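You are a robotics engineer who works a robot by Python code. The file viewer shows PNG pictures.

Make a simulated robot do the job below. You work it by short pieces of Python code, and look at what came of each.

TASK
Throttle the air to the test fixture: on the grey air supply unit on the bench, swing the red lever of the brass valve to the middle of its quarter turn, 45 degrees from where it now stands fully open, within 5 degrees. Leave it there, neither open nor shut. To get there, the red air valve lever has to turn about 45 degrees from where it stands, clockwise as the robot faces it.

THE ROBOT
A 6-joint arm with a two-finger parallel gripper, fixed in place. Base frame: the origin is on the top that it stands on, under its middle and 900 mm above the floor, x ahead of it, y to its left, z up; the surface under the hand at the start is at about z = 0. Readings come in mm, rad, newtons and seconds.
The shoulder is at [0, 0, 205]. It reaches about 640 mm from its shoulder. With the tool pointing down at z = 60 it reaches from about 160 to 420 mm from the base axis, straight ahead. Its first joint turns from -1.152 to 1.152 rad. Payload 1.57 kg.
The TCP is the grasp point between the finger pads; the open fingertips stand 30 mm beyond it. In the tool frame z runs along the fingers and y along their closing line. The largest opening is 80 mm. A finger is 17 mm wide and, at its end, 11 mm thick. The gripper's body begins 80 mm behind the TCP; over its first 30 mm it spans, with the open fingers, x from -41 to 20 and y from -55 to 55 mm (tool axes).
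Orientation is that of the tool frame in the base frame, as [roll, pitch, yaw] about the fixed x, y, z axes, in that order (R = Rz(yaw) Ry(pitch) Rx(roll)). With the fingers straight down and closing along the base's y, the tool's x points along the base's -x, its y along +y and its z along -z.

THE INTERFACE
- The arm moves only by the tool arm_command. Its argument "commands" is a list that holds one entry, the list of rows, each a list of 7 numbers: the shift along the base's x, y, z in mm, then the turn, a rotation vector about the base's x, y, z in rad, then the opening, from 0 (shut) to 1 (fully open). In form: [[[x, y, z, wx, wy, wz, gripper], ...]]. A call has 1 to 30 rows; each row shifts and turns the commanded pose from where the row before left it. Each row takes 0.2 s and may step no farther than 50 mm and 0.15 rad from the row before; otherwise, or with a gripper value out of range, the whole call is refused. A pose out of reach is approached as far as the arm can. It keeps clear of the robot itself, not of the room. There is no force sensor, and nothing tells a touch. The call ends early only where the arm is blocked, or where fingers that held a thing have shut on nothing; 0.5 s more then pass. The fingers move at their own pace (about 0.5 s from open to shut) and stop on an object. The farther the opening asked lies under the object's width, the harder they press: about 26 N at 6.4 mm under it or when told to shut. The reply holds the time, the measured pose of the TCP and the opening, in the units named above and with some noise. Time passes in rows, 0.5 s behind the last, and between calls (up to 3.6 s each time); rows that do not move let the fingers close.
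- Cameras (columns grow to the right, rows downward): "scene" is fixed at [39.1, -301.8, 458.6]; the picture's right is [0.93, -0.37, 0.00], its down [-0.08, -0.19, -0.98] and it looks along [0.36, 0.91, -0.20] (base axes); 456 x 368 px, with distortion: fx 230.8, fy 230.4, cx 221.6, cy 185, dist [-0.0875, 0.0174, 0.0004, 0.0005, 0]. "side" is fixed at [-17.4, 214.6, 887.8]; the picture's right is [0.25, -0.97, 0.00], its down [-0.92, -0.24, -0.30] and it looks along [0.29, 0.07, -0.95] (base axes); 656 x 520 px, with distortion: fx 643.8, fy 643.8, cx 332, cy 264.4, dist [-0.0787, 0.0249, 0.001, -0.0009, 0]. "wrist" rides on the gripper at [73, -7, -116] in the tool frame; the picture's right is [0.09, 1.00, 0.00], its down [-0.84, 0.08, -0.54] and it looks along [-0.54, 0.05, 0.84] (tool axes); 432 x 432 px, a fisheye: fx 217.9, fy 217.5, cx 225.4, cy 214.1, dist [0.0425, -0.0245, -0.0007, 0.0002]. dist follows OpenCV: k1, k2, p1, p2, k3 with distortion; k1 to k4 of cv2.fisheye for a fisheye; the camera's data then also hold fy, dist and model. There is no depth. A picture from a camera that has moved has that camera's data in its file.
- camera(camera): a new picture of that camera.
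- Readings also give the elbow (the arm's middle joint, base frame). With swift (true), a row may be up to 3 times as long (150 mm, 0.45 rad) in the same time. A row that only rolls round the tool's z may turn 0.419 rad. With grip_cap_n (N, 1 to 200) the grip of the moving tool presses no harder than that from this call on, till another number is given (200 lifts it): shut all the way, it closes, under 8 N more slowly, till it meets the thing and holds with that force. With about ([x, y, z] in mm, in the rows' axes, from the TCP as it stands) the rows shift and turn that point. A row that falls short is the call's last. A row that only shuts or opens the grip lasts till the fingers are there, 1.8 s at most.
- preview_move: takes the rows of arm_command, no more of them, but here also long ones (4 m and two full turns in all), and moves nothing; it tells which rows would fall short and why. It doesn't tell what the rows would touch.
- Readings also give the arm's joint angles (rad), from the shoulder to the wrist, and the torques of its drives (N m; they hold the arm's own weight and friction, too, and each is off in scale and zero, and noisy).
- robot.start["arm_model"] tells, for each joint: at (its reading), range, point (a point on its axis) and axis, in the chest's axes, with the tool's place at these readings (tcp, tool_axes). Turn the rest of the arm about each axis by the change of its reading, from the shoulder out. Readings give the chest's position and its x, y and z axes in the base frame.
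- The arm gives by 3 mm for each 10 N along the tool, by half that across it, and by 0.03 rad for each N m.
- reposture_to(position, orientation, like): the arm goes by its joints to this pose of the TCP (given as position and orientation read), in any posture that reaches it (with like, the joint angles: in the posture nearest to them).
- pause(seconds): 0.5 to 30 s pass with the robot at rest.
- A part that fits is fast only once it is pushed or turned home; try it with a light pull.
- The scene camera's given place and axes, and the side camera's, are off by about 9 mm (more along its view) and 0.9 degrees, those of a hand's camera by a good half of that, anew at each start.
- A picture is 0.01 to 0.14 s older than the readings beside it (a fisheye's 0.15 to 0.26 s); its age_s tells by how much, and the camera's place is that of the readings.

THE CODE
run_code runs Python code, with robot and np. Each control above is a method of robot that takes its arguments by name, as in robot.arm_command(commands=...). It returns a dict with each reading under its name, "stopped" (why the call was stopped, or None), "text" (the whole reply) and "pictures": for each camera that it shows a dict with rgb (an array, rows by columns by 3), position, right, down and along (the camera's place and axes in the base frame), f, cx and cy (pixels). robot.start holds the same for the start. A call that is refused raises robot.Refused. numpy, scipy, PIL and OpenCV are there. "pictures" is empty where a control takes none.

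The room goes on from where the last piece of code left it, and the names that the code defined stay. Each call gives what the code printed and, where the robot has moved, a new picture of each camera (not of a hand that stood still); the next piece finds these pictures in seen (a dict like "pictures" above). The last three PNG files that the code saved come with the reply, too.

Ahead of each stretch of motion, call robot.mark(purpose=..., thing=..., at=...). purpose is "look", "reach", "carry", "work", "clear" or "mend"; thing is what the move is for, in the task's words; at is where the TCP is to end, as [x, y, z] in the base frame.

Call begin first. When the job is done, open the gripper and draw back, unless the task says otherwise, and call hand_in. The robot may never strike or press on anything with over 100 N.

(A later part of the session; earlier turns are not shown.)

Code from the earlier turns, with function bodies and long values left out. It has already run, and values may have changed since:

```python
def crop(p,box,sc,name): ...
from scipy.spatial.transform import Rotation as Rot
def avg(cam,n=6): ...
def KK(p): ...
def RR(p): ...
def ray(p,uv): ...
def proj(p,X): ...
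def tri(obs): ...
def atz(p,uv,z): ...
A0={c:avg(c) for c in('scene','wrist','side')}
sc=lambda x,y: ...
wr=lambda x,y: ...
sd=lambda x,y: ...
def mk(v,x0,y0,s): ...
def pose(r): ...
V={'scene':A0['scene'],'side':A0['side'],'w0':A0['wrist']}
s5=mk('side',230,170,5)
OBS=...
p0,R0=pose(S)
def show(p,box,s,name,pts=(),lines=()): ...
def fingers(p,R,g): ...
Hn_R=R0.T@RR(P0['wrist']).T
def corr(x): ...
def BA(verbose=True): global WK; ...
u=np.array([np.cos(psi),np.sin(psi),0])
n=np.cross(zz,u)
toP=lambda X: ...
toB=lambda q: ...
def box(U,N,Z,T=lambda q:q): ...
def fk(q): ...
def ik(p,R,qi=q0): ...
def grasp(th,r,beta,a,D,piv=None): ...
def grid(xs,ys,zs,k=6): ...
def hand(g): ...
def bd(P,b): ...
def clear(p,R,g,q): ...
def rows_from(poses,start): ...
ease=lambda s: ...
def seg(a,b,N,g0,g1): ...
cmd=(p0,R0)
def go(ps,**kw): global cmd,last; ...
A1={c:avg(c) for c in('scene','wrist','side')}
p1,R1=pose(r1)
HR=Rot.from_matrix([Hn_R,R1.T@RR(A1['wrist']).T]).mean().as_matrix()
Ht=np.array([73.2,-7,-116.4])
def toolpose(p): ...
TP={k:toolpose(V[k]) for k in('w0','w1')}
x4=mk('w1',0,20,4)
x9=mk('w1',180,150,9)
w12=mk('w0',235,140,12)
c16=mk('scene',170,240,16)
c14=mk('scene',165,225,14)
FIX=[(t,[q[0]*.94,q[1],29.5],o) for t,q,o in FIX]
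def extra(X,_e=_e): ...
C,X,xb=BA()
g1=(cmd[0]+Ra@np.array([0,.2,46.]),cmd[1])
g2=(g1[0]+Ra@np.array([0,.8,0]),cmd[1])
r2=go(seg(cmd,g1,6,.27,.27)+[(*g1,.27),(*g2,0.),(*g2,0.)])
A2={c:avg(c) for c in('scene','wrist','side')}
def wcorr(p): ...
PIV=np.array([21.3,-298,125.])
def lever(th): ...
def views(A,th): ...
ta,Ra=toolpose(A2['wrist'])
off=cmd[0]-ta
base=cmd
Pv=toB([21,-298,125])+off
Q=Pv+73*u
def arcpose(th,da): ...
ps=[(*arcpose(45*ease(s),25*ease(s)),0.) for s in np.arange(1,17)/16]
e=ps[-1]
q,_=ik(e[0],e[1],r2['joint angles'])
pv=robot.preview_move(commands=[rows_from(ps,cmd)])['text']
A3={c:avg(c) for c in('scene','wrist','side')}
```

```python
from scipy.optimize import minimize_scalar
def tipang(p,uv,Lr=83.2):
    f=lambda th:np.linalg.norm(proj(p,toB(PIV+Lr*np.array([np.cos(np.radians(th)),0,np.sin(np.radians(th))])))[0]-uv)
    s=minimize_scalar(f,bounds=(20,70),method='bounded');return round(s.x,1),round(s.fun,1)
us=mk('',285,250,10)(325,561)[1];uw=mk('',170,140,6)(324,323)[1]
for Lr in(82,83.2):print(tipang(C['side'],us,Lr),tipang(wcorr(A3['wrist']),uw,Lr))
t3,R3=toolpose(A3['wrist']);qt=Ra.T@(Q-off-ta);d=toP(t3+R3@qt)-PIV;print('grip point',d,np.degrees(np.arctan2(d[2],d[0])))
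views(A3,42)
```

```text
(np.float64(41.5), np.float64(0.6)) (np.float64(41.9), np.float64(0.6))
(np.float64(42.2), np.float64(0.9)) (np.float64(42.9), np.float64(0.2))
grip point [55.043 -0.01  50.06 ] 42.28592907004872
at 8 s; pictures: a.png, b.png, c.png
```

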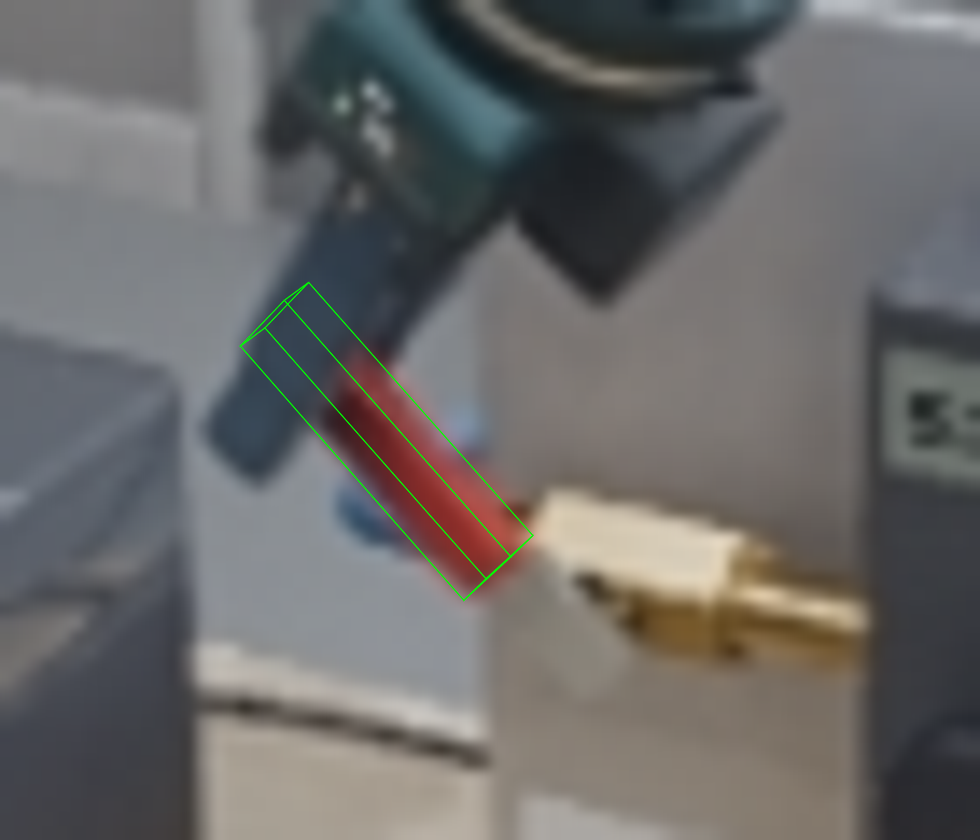

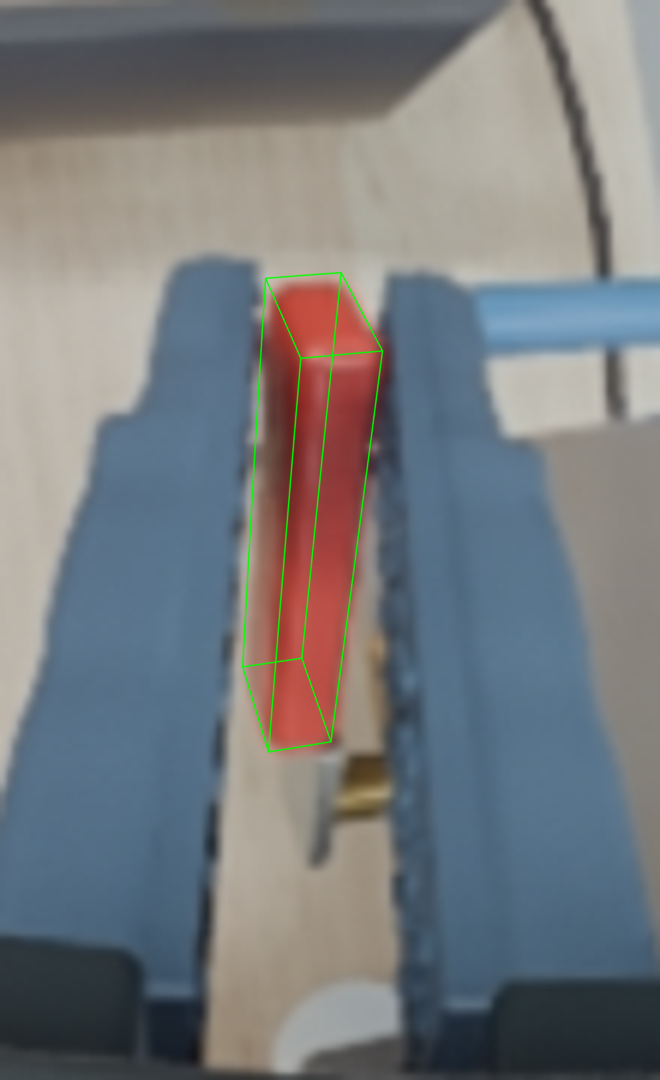

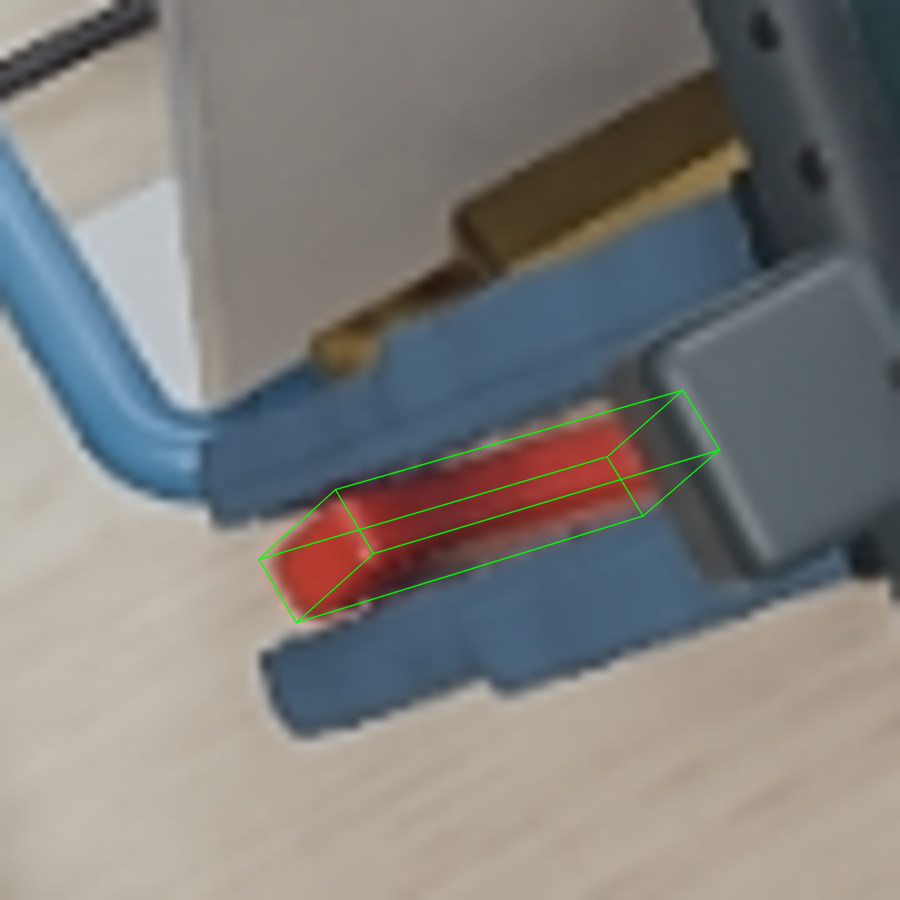

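```python
ps=[(*arcpose(45+2.8*s,25+1.5*s),0.) for s in(.3,.7,1)]
robot.mark(purpose='work',thing='red lever of the brass valve',at=ps[-1][0].round(1).tolist())
r4=go(ps)
A4={c:avg(c) for c in('scene','wrist','side')}
t4,R4=toolpose(A4['wrist']);d=toP(t4+R4@qt)-PIV;print('grip point',d,np.degrees(np.arctan2(d[2],d[0])))
views(A4,45)
```

```text
clock: 9.0
position: [162.4, 254.8, 184.3]
orientation: [2.894, -0.663, 2.305]
finger_gap: 13.1
joint angles: [-0.658, 0.183, 0.0, 1.768, 0.766, 1.086, 1.243]
joint torques: [1.75, -4.0, 0.2, -1.91, -0.6, -0.57, 0.29]
elbow: [52.0, 40.2, 423.8]
joints allow a turn about the tool's z of: [1.745, -4.189]
chest position: [0.9, -0.6, 204.2]
chest axes: [[1.0, 0.0, 0.0], [0.0, 1.0, 0.0], [0.0, 0.0, 1.0]] None
err [-2.569  3.319 -0.879] [0.002 0.005 0.018]
grip point [52.045  0.84  51.894] 44.916796344053544
at 9 s; pictures: scene, wrist, side, a.png, b.png, c.png
```

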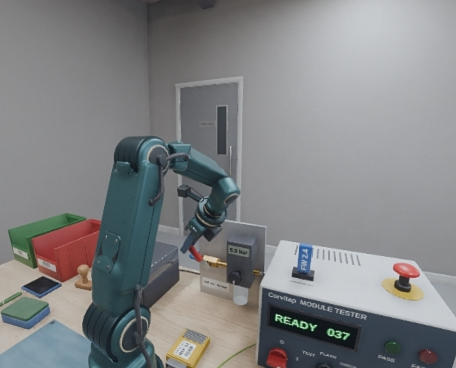

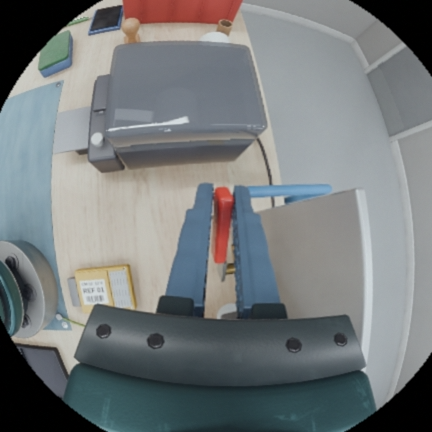

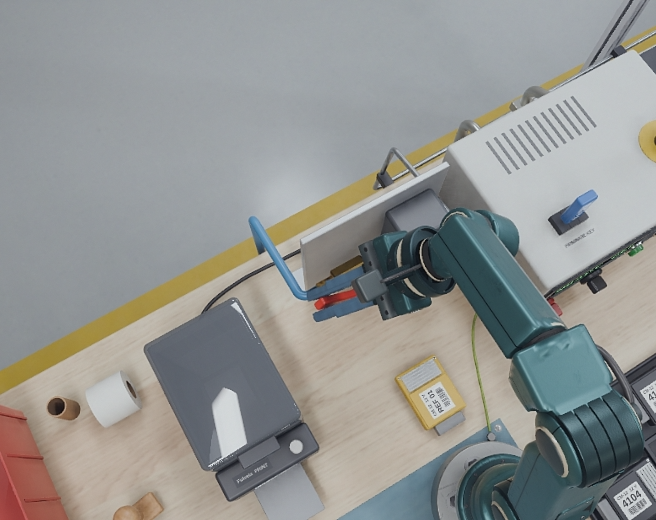

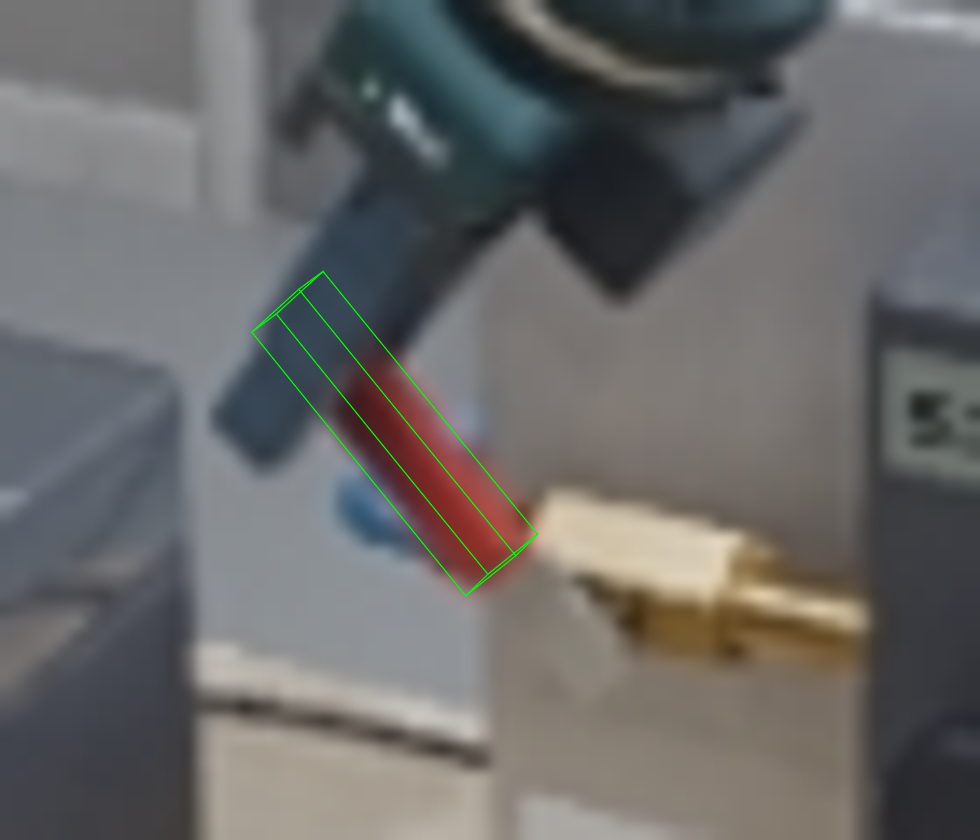

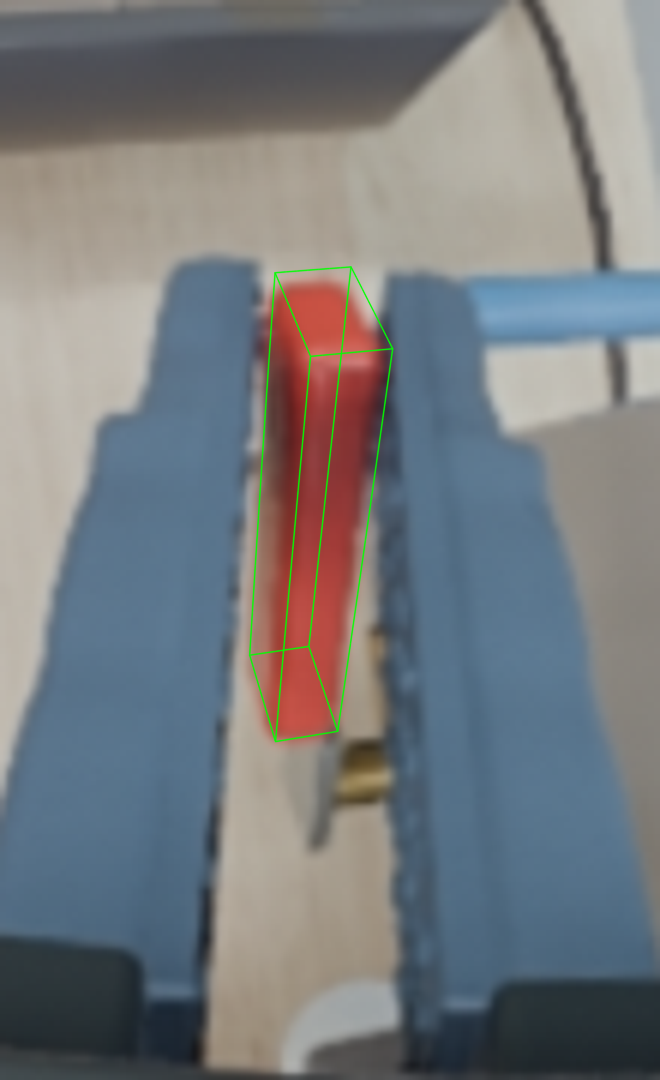

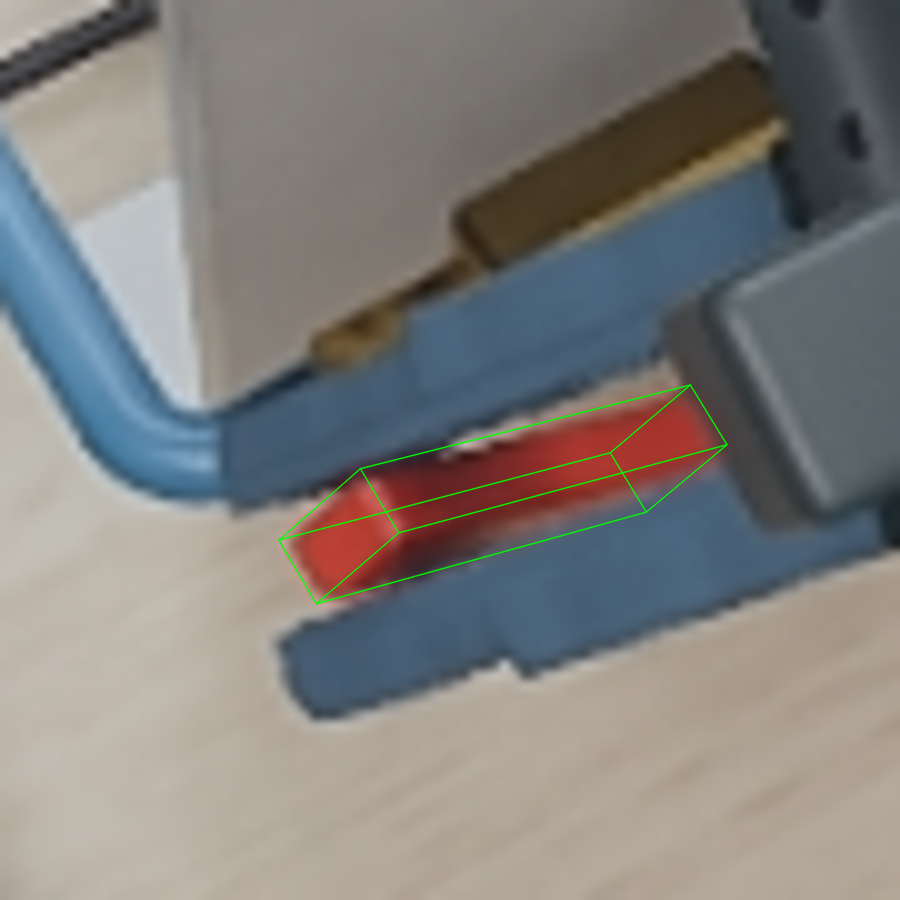

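```python
a0=cmd[0];d=toB([0,.2,.98]);c1=a0+d*70;a1=a0+d*100+n*35
ps=[(a0,cmd[1],.4)]
for s in np.arange(1,9)/8:
    e=ease(s);ps.append(((1-e)**2*a0+2*e*(1-e)*c1+e*e*a1,cmd[1],float(np.clip(.4+(e-.35)*1.1,.4,1))))
cl=[]
for p,R,g in ps:
    q,_=ik(p,R,r4['joint angles']);cl.append(min(clear(p,R,g*80,q).values()));print(toP(p),(R.T@(p-a0)).round(1),g,cl[-1])
pv=robot.preview_move(commands=[rows_from(ps,cmd)])['text'];print(pv)
assert 'every row' in pv and min(cl)>15
robot.mark(purpose='clear',thing='red lever of the brass valve',at=a1.round(1).tolist())
r5=go(ps)
A5={c:avg(c) for c in('scene','wrist','side')}
show(dict(C['scene'],rgb=A5['scene']['rgb']),(165,215,275,310),10,'a.png',lines=lever(45))
show(wcorr(A5['wrist']),(190,140,330,320),6,'b.png',lines=lever(45))
show(dict(C['side'],rgb=A5['side']['rgb']),(285,250,375,340),10,'c.png',lines=lever(45))
```

```text
[  61.173 -294.474  185.179] [0. 0. 0.] 0.4 21
[  61.173 -293.221  191.002] [ 3.5 -0.1 -4.8] 0.4 23
[  61.173 -289.44   205.66 ] [ 12.3  -0.8 -17.1] 0.4 26
[  61.173 -282.912  224.666] [ 23.5  -3.3 -33.6] 0.4 33
[  61.173 -273.724  243.979] [ 34.8  -8.3 -51. ] 0.5650000000000001 36
[  61.173 -262.717  260.65 ] [ 44.4 -15.5 -67. ] 0.7669531250000001 39
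[  61.173 -251.628  273.035] [ 51.4 -23.7 -79.7] 0.9431250000000001 47
[  61.173 -242.948  280.58 ] [ 55.6 -30.5 -87.9] 1.0 56
[  61.173 -239.474  283.179] [ 57.  -33.4 -90.9] 1.0 60
every row is in reach
clock: 11.5
position: [124.8, 213.8, 283.1]
orientation: [2.889, -0.659, 2.286]
finger_gap: 80.0
joint angles: [-0.632, -0.14, 0.0, 1.628, 0.665, 1.435, 1.555]
joint torques: [0.16, -2.21, 0.19, -2.5, 0.28, -0.04, 0.03]
elbow: [-8.3, -4.8, 431.1]
joints allow a turn about the tool's z of: [1.396, -4.538]
chest position: [0.9, -0.6, 204.2]
chest axes: [[1.0, 0.0, 0.0], [0.0, 1.0, 0.0], [0.0, 0.0, 1.0]] None
err [-1.278  1.21  -0.079] [ 0.002 -0.    -0.004]
at 11 s; pictures: scene, wrist, side, a.png, b.png, c.png
```

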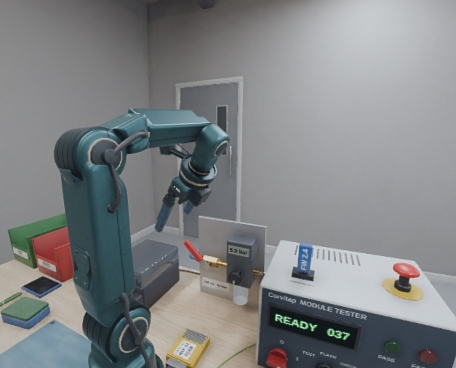

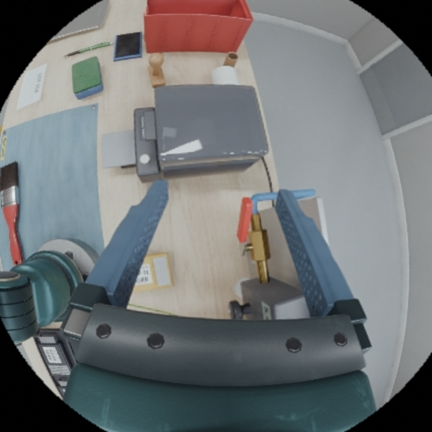

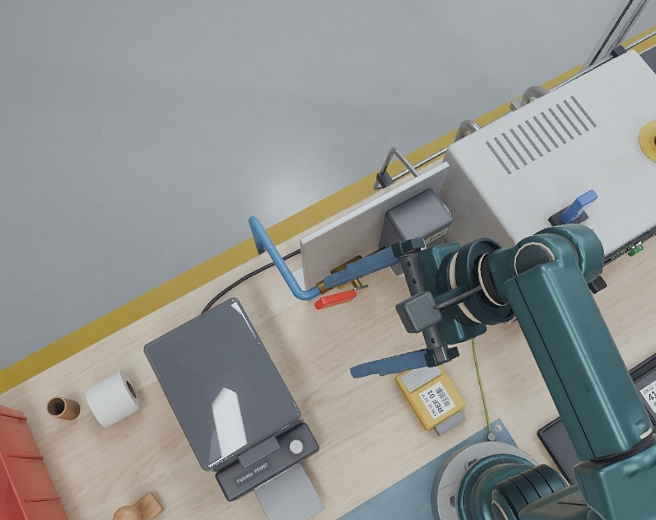

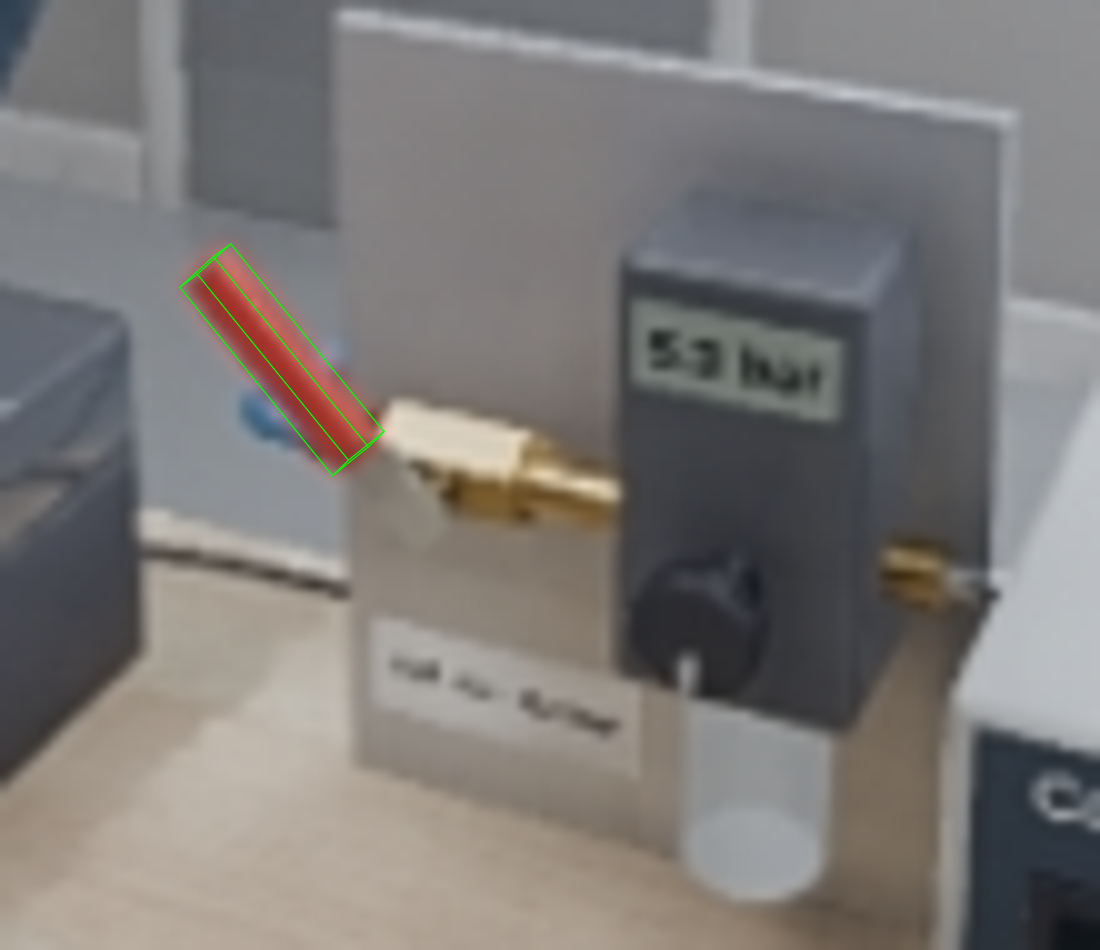

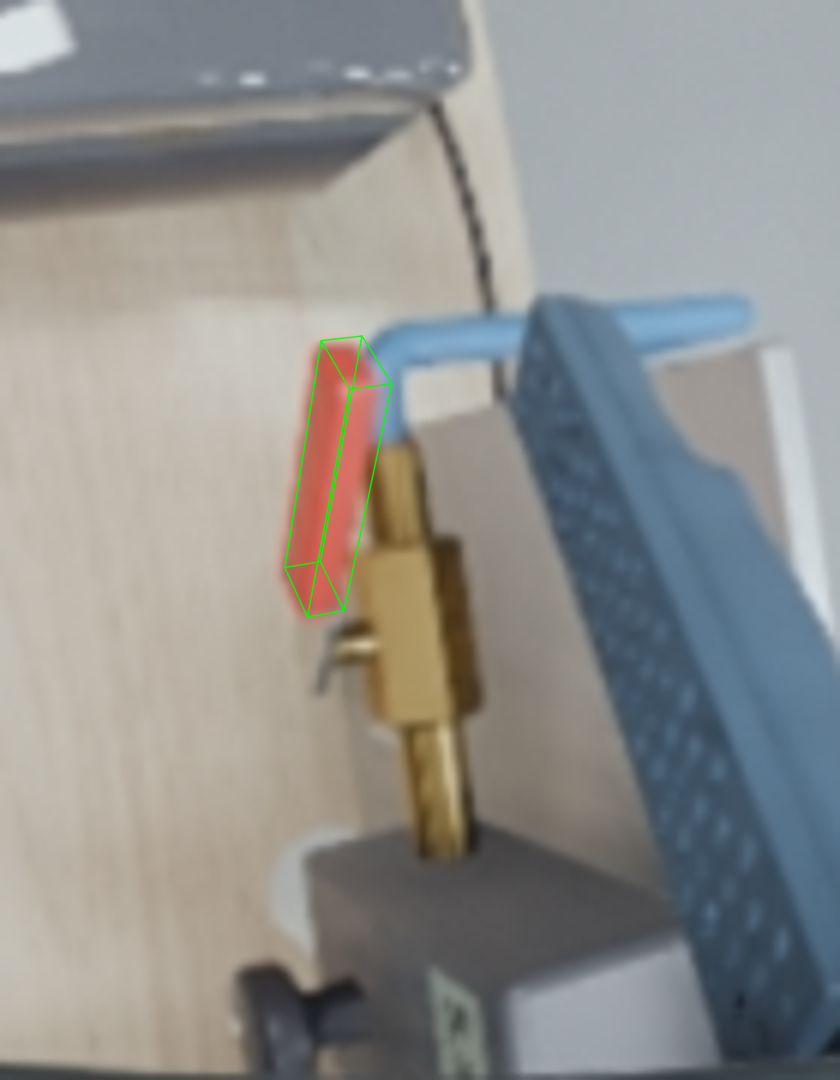

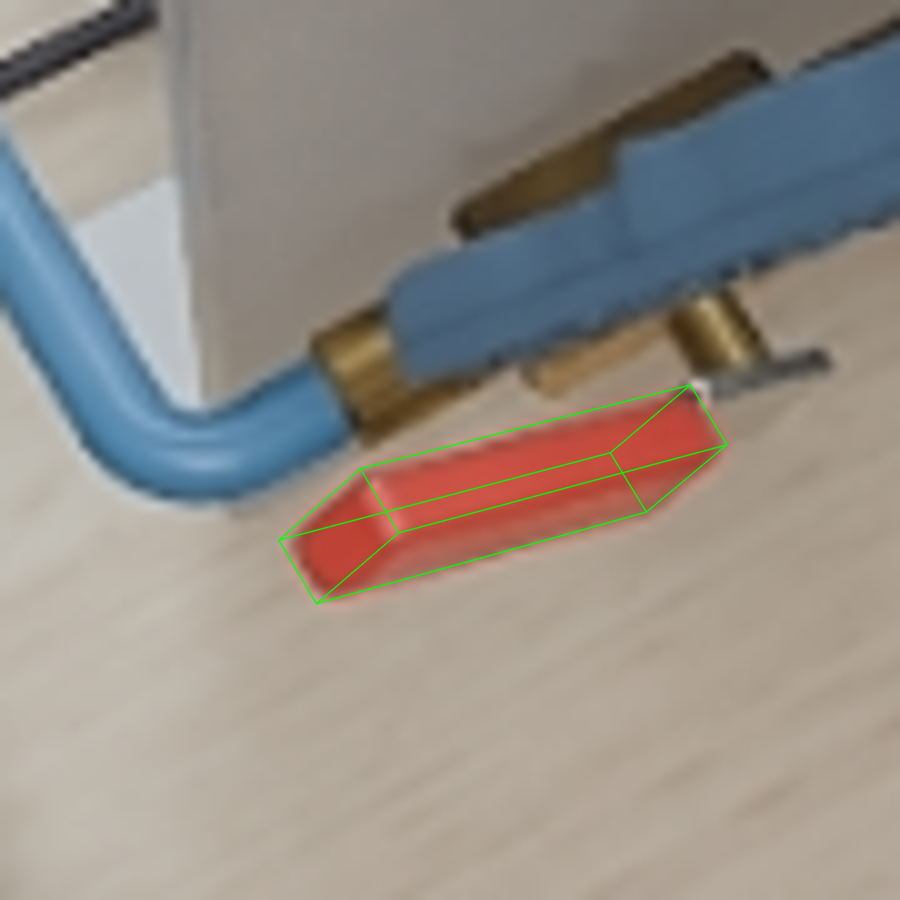

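```python
def ang(rgb):
    im=rgb.astype(float);red=im[...,0]-im[...,1];m=(red>45)&(im[...,1]-im[...,2]<22)
    ys,xs=np.nonzero(m);k=(xs>175)&(xs<206)&(ys>232)&(ys<272);P=[]
    for x,y in zip(xs[k],ys[k]):
        d=toP(ray(C['scene'],(x,y)));c=toP(C['scene']['position']);P.append((c+d*(PIV[1]-c[1])/d[1]-PIV)[[0,2]])
    P=np.array(P);w=red[ys[k],xs[k]]-45;mu=np.average(P,0,w);v=np.linalg.eigh(np.cov(P.T,aweights=w))[1][:,1]
    return np.degrees([np.arctan(v[1]/v[0]),np.arctan2(mu[1],mu[0])])
a,b=ang(A0['scene']['rgb']),ang(A5['scene']['rgb']);print(a,b,b-a,tipang(C['side'],mk('',285,250,10)(346,537)[1]))
```

```text
[-0.748 -0.613] [44.086 45.088] [44.834 45.701] (np.float64(45.4), np.float64(0.5))
at 11 s; pictures: none, as the robot has not moved
```

Request:
hand_in()

```text
Handed in.
```

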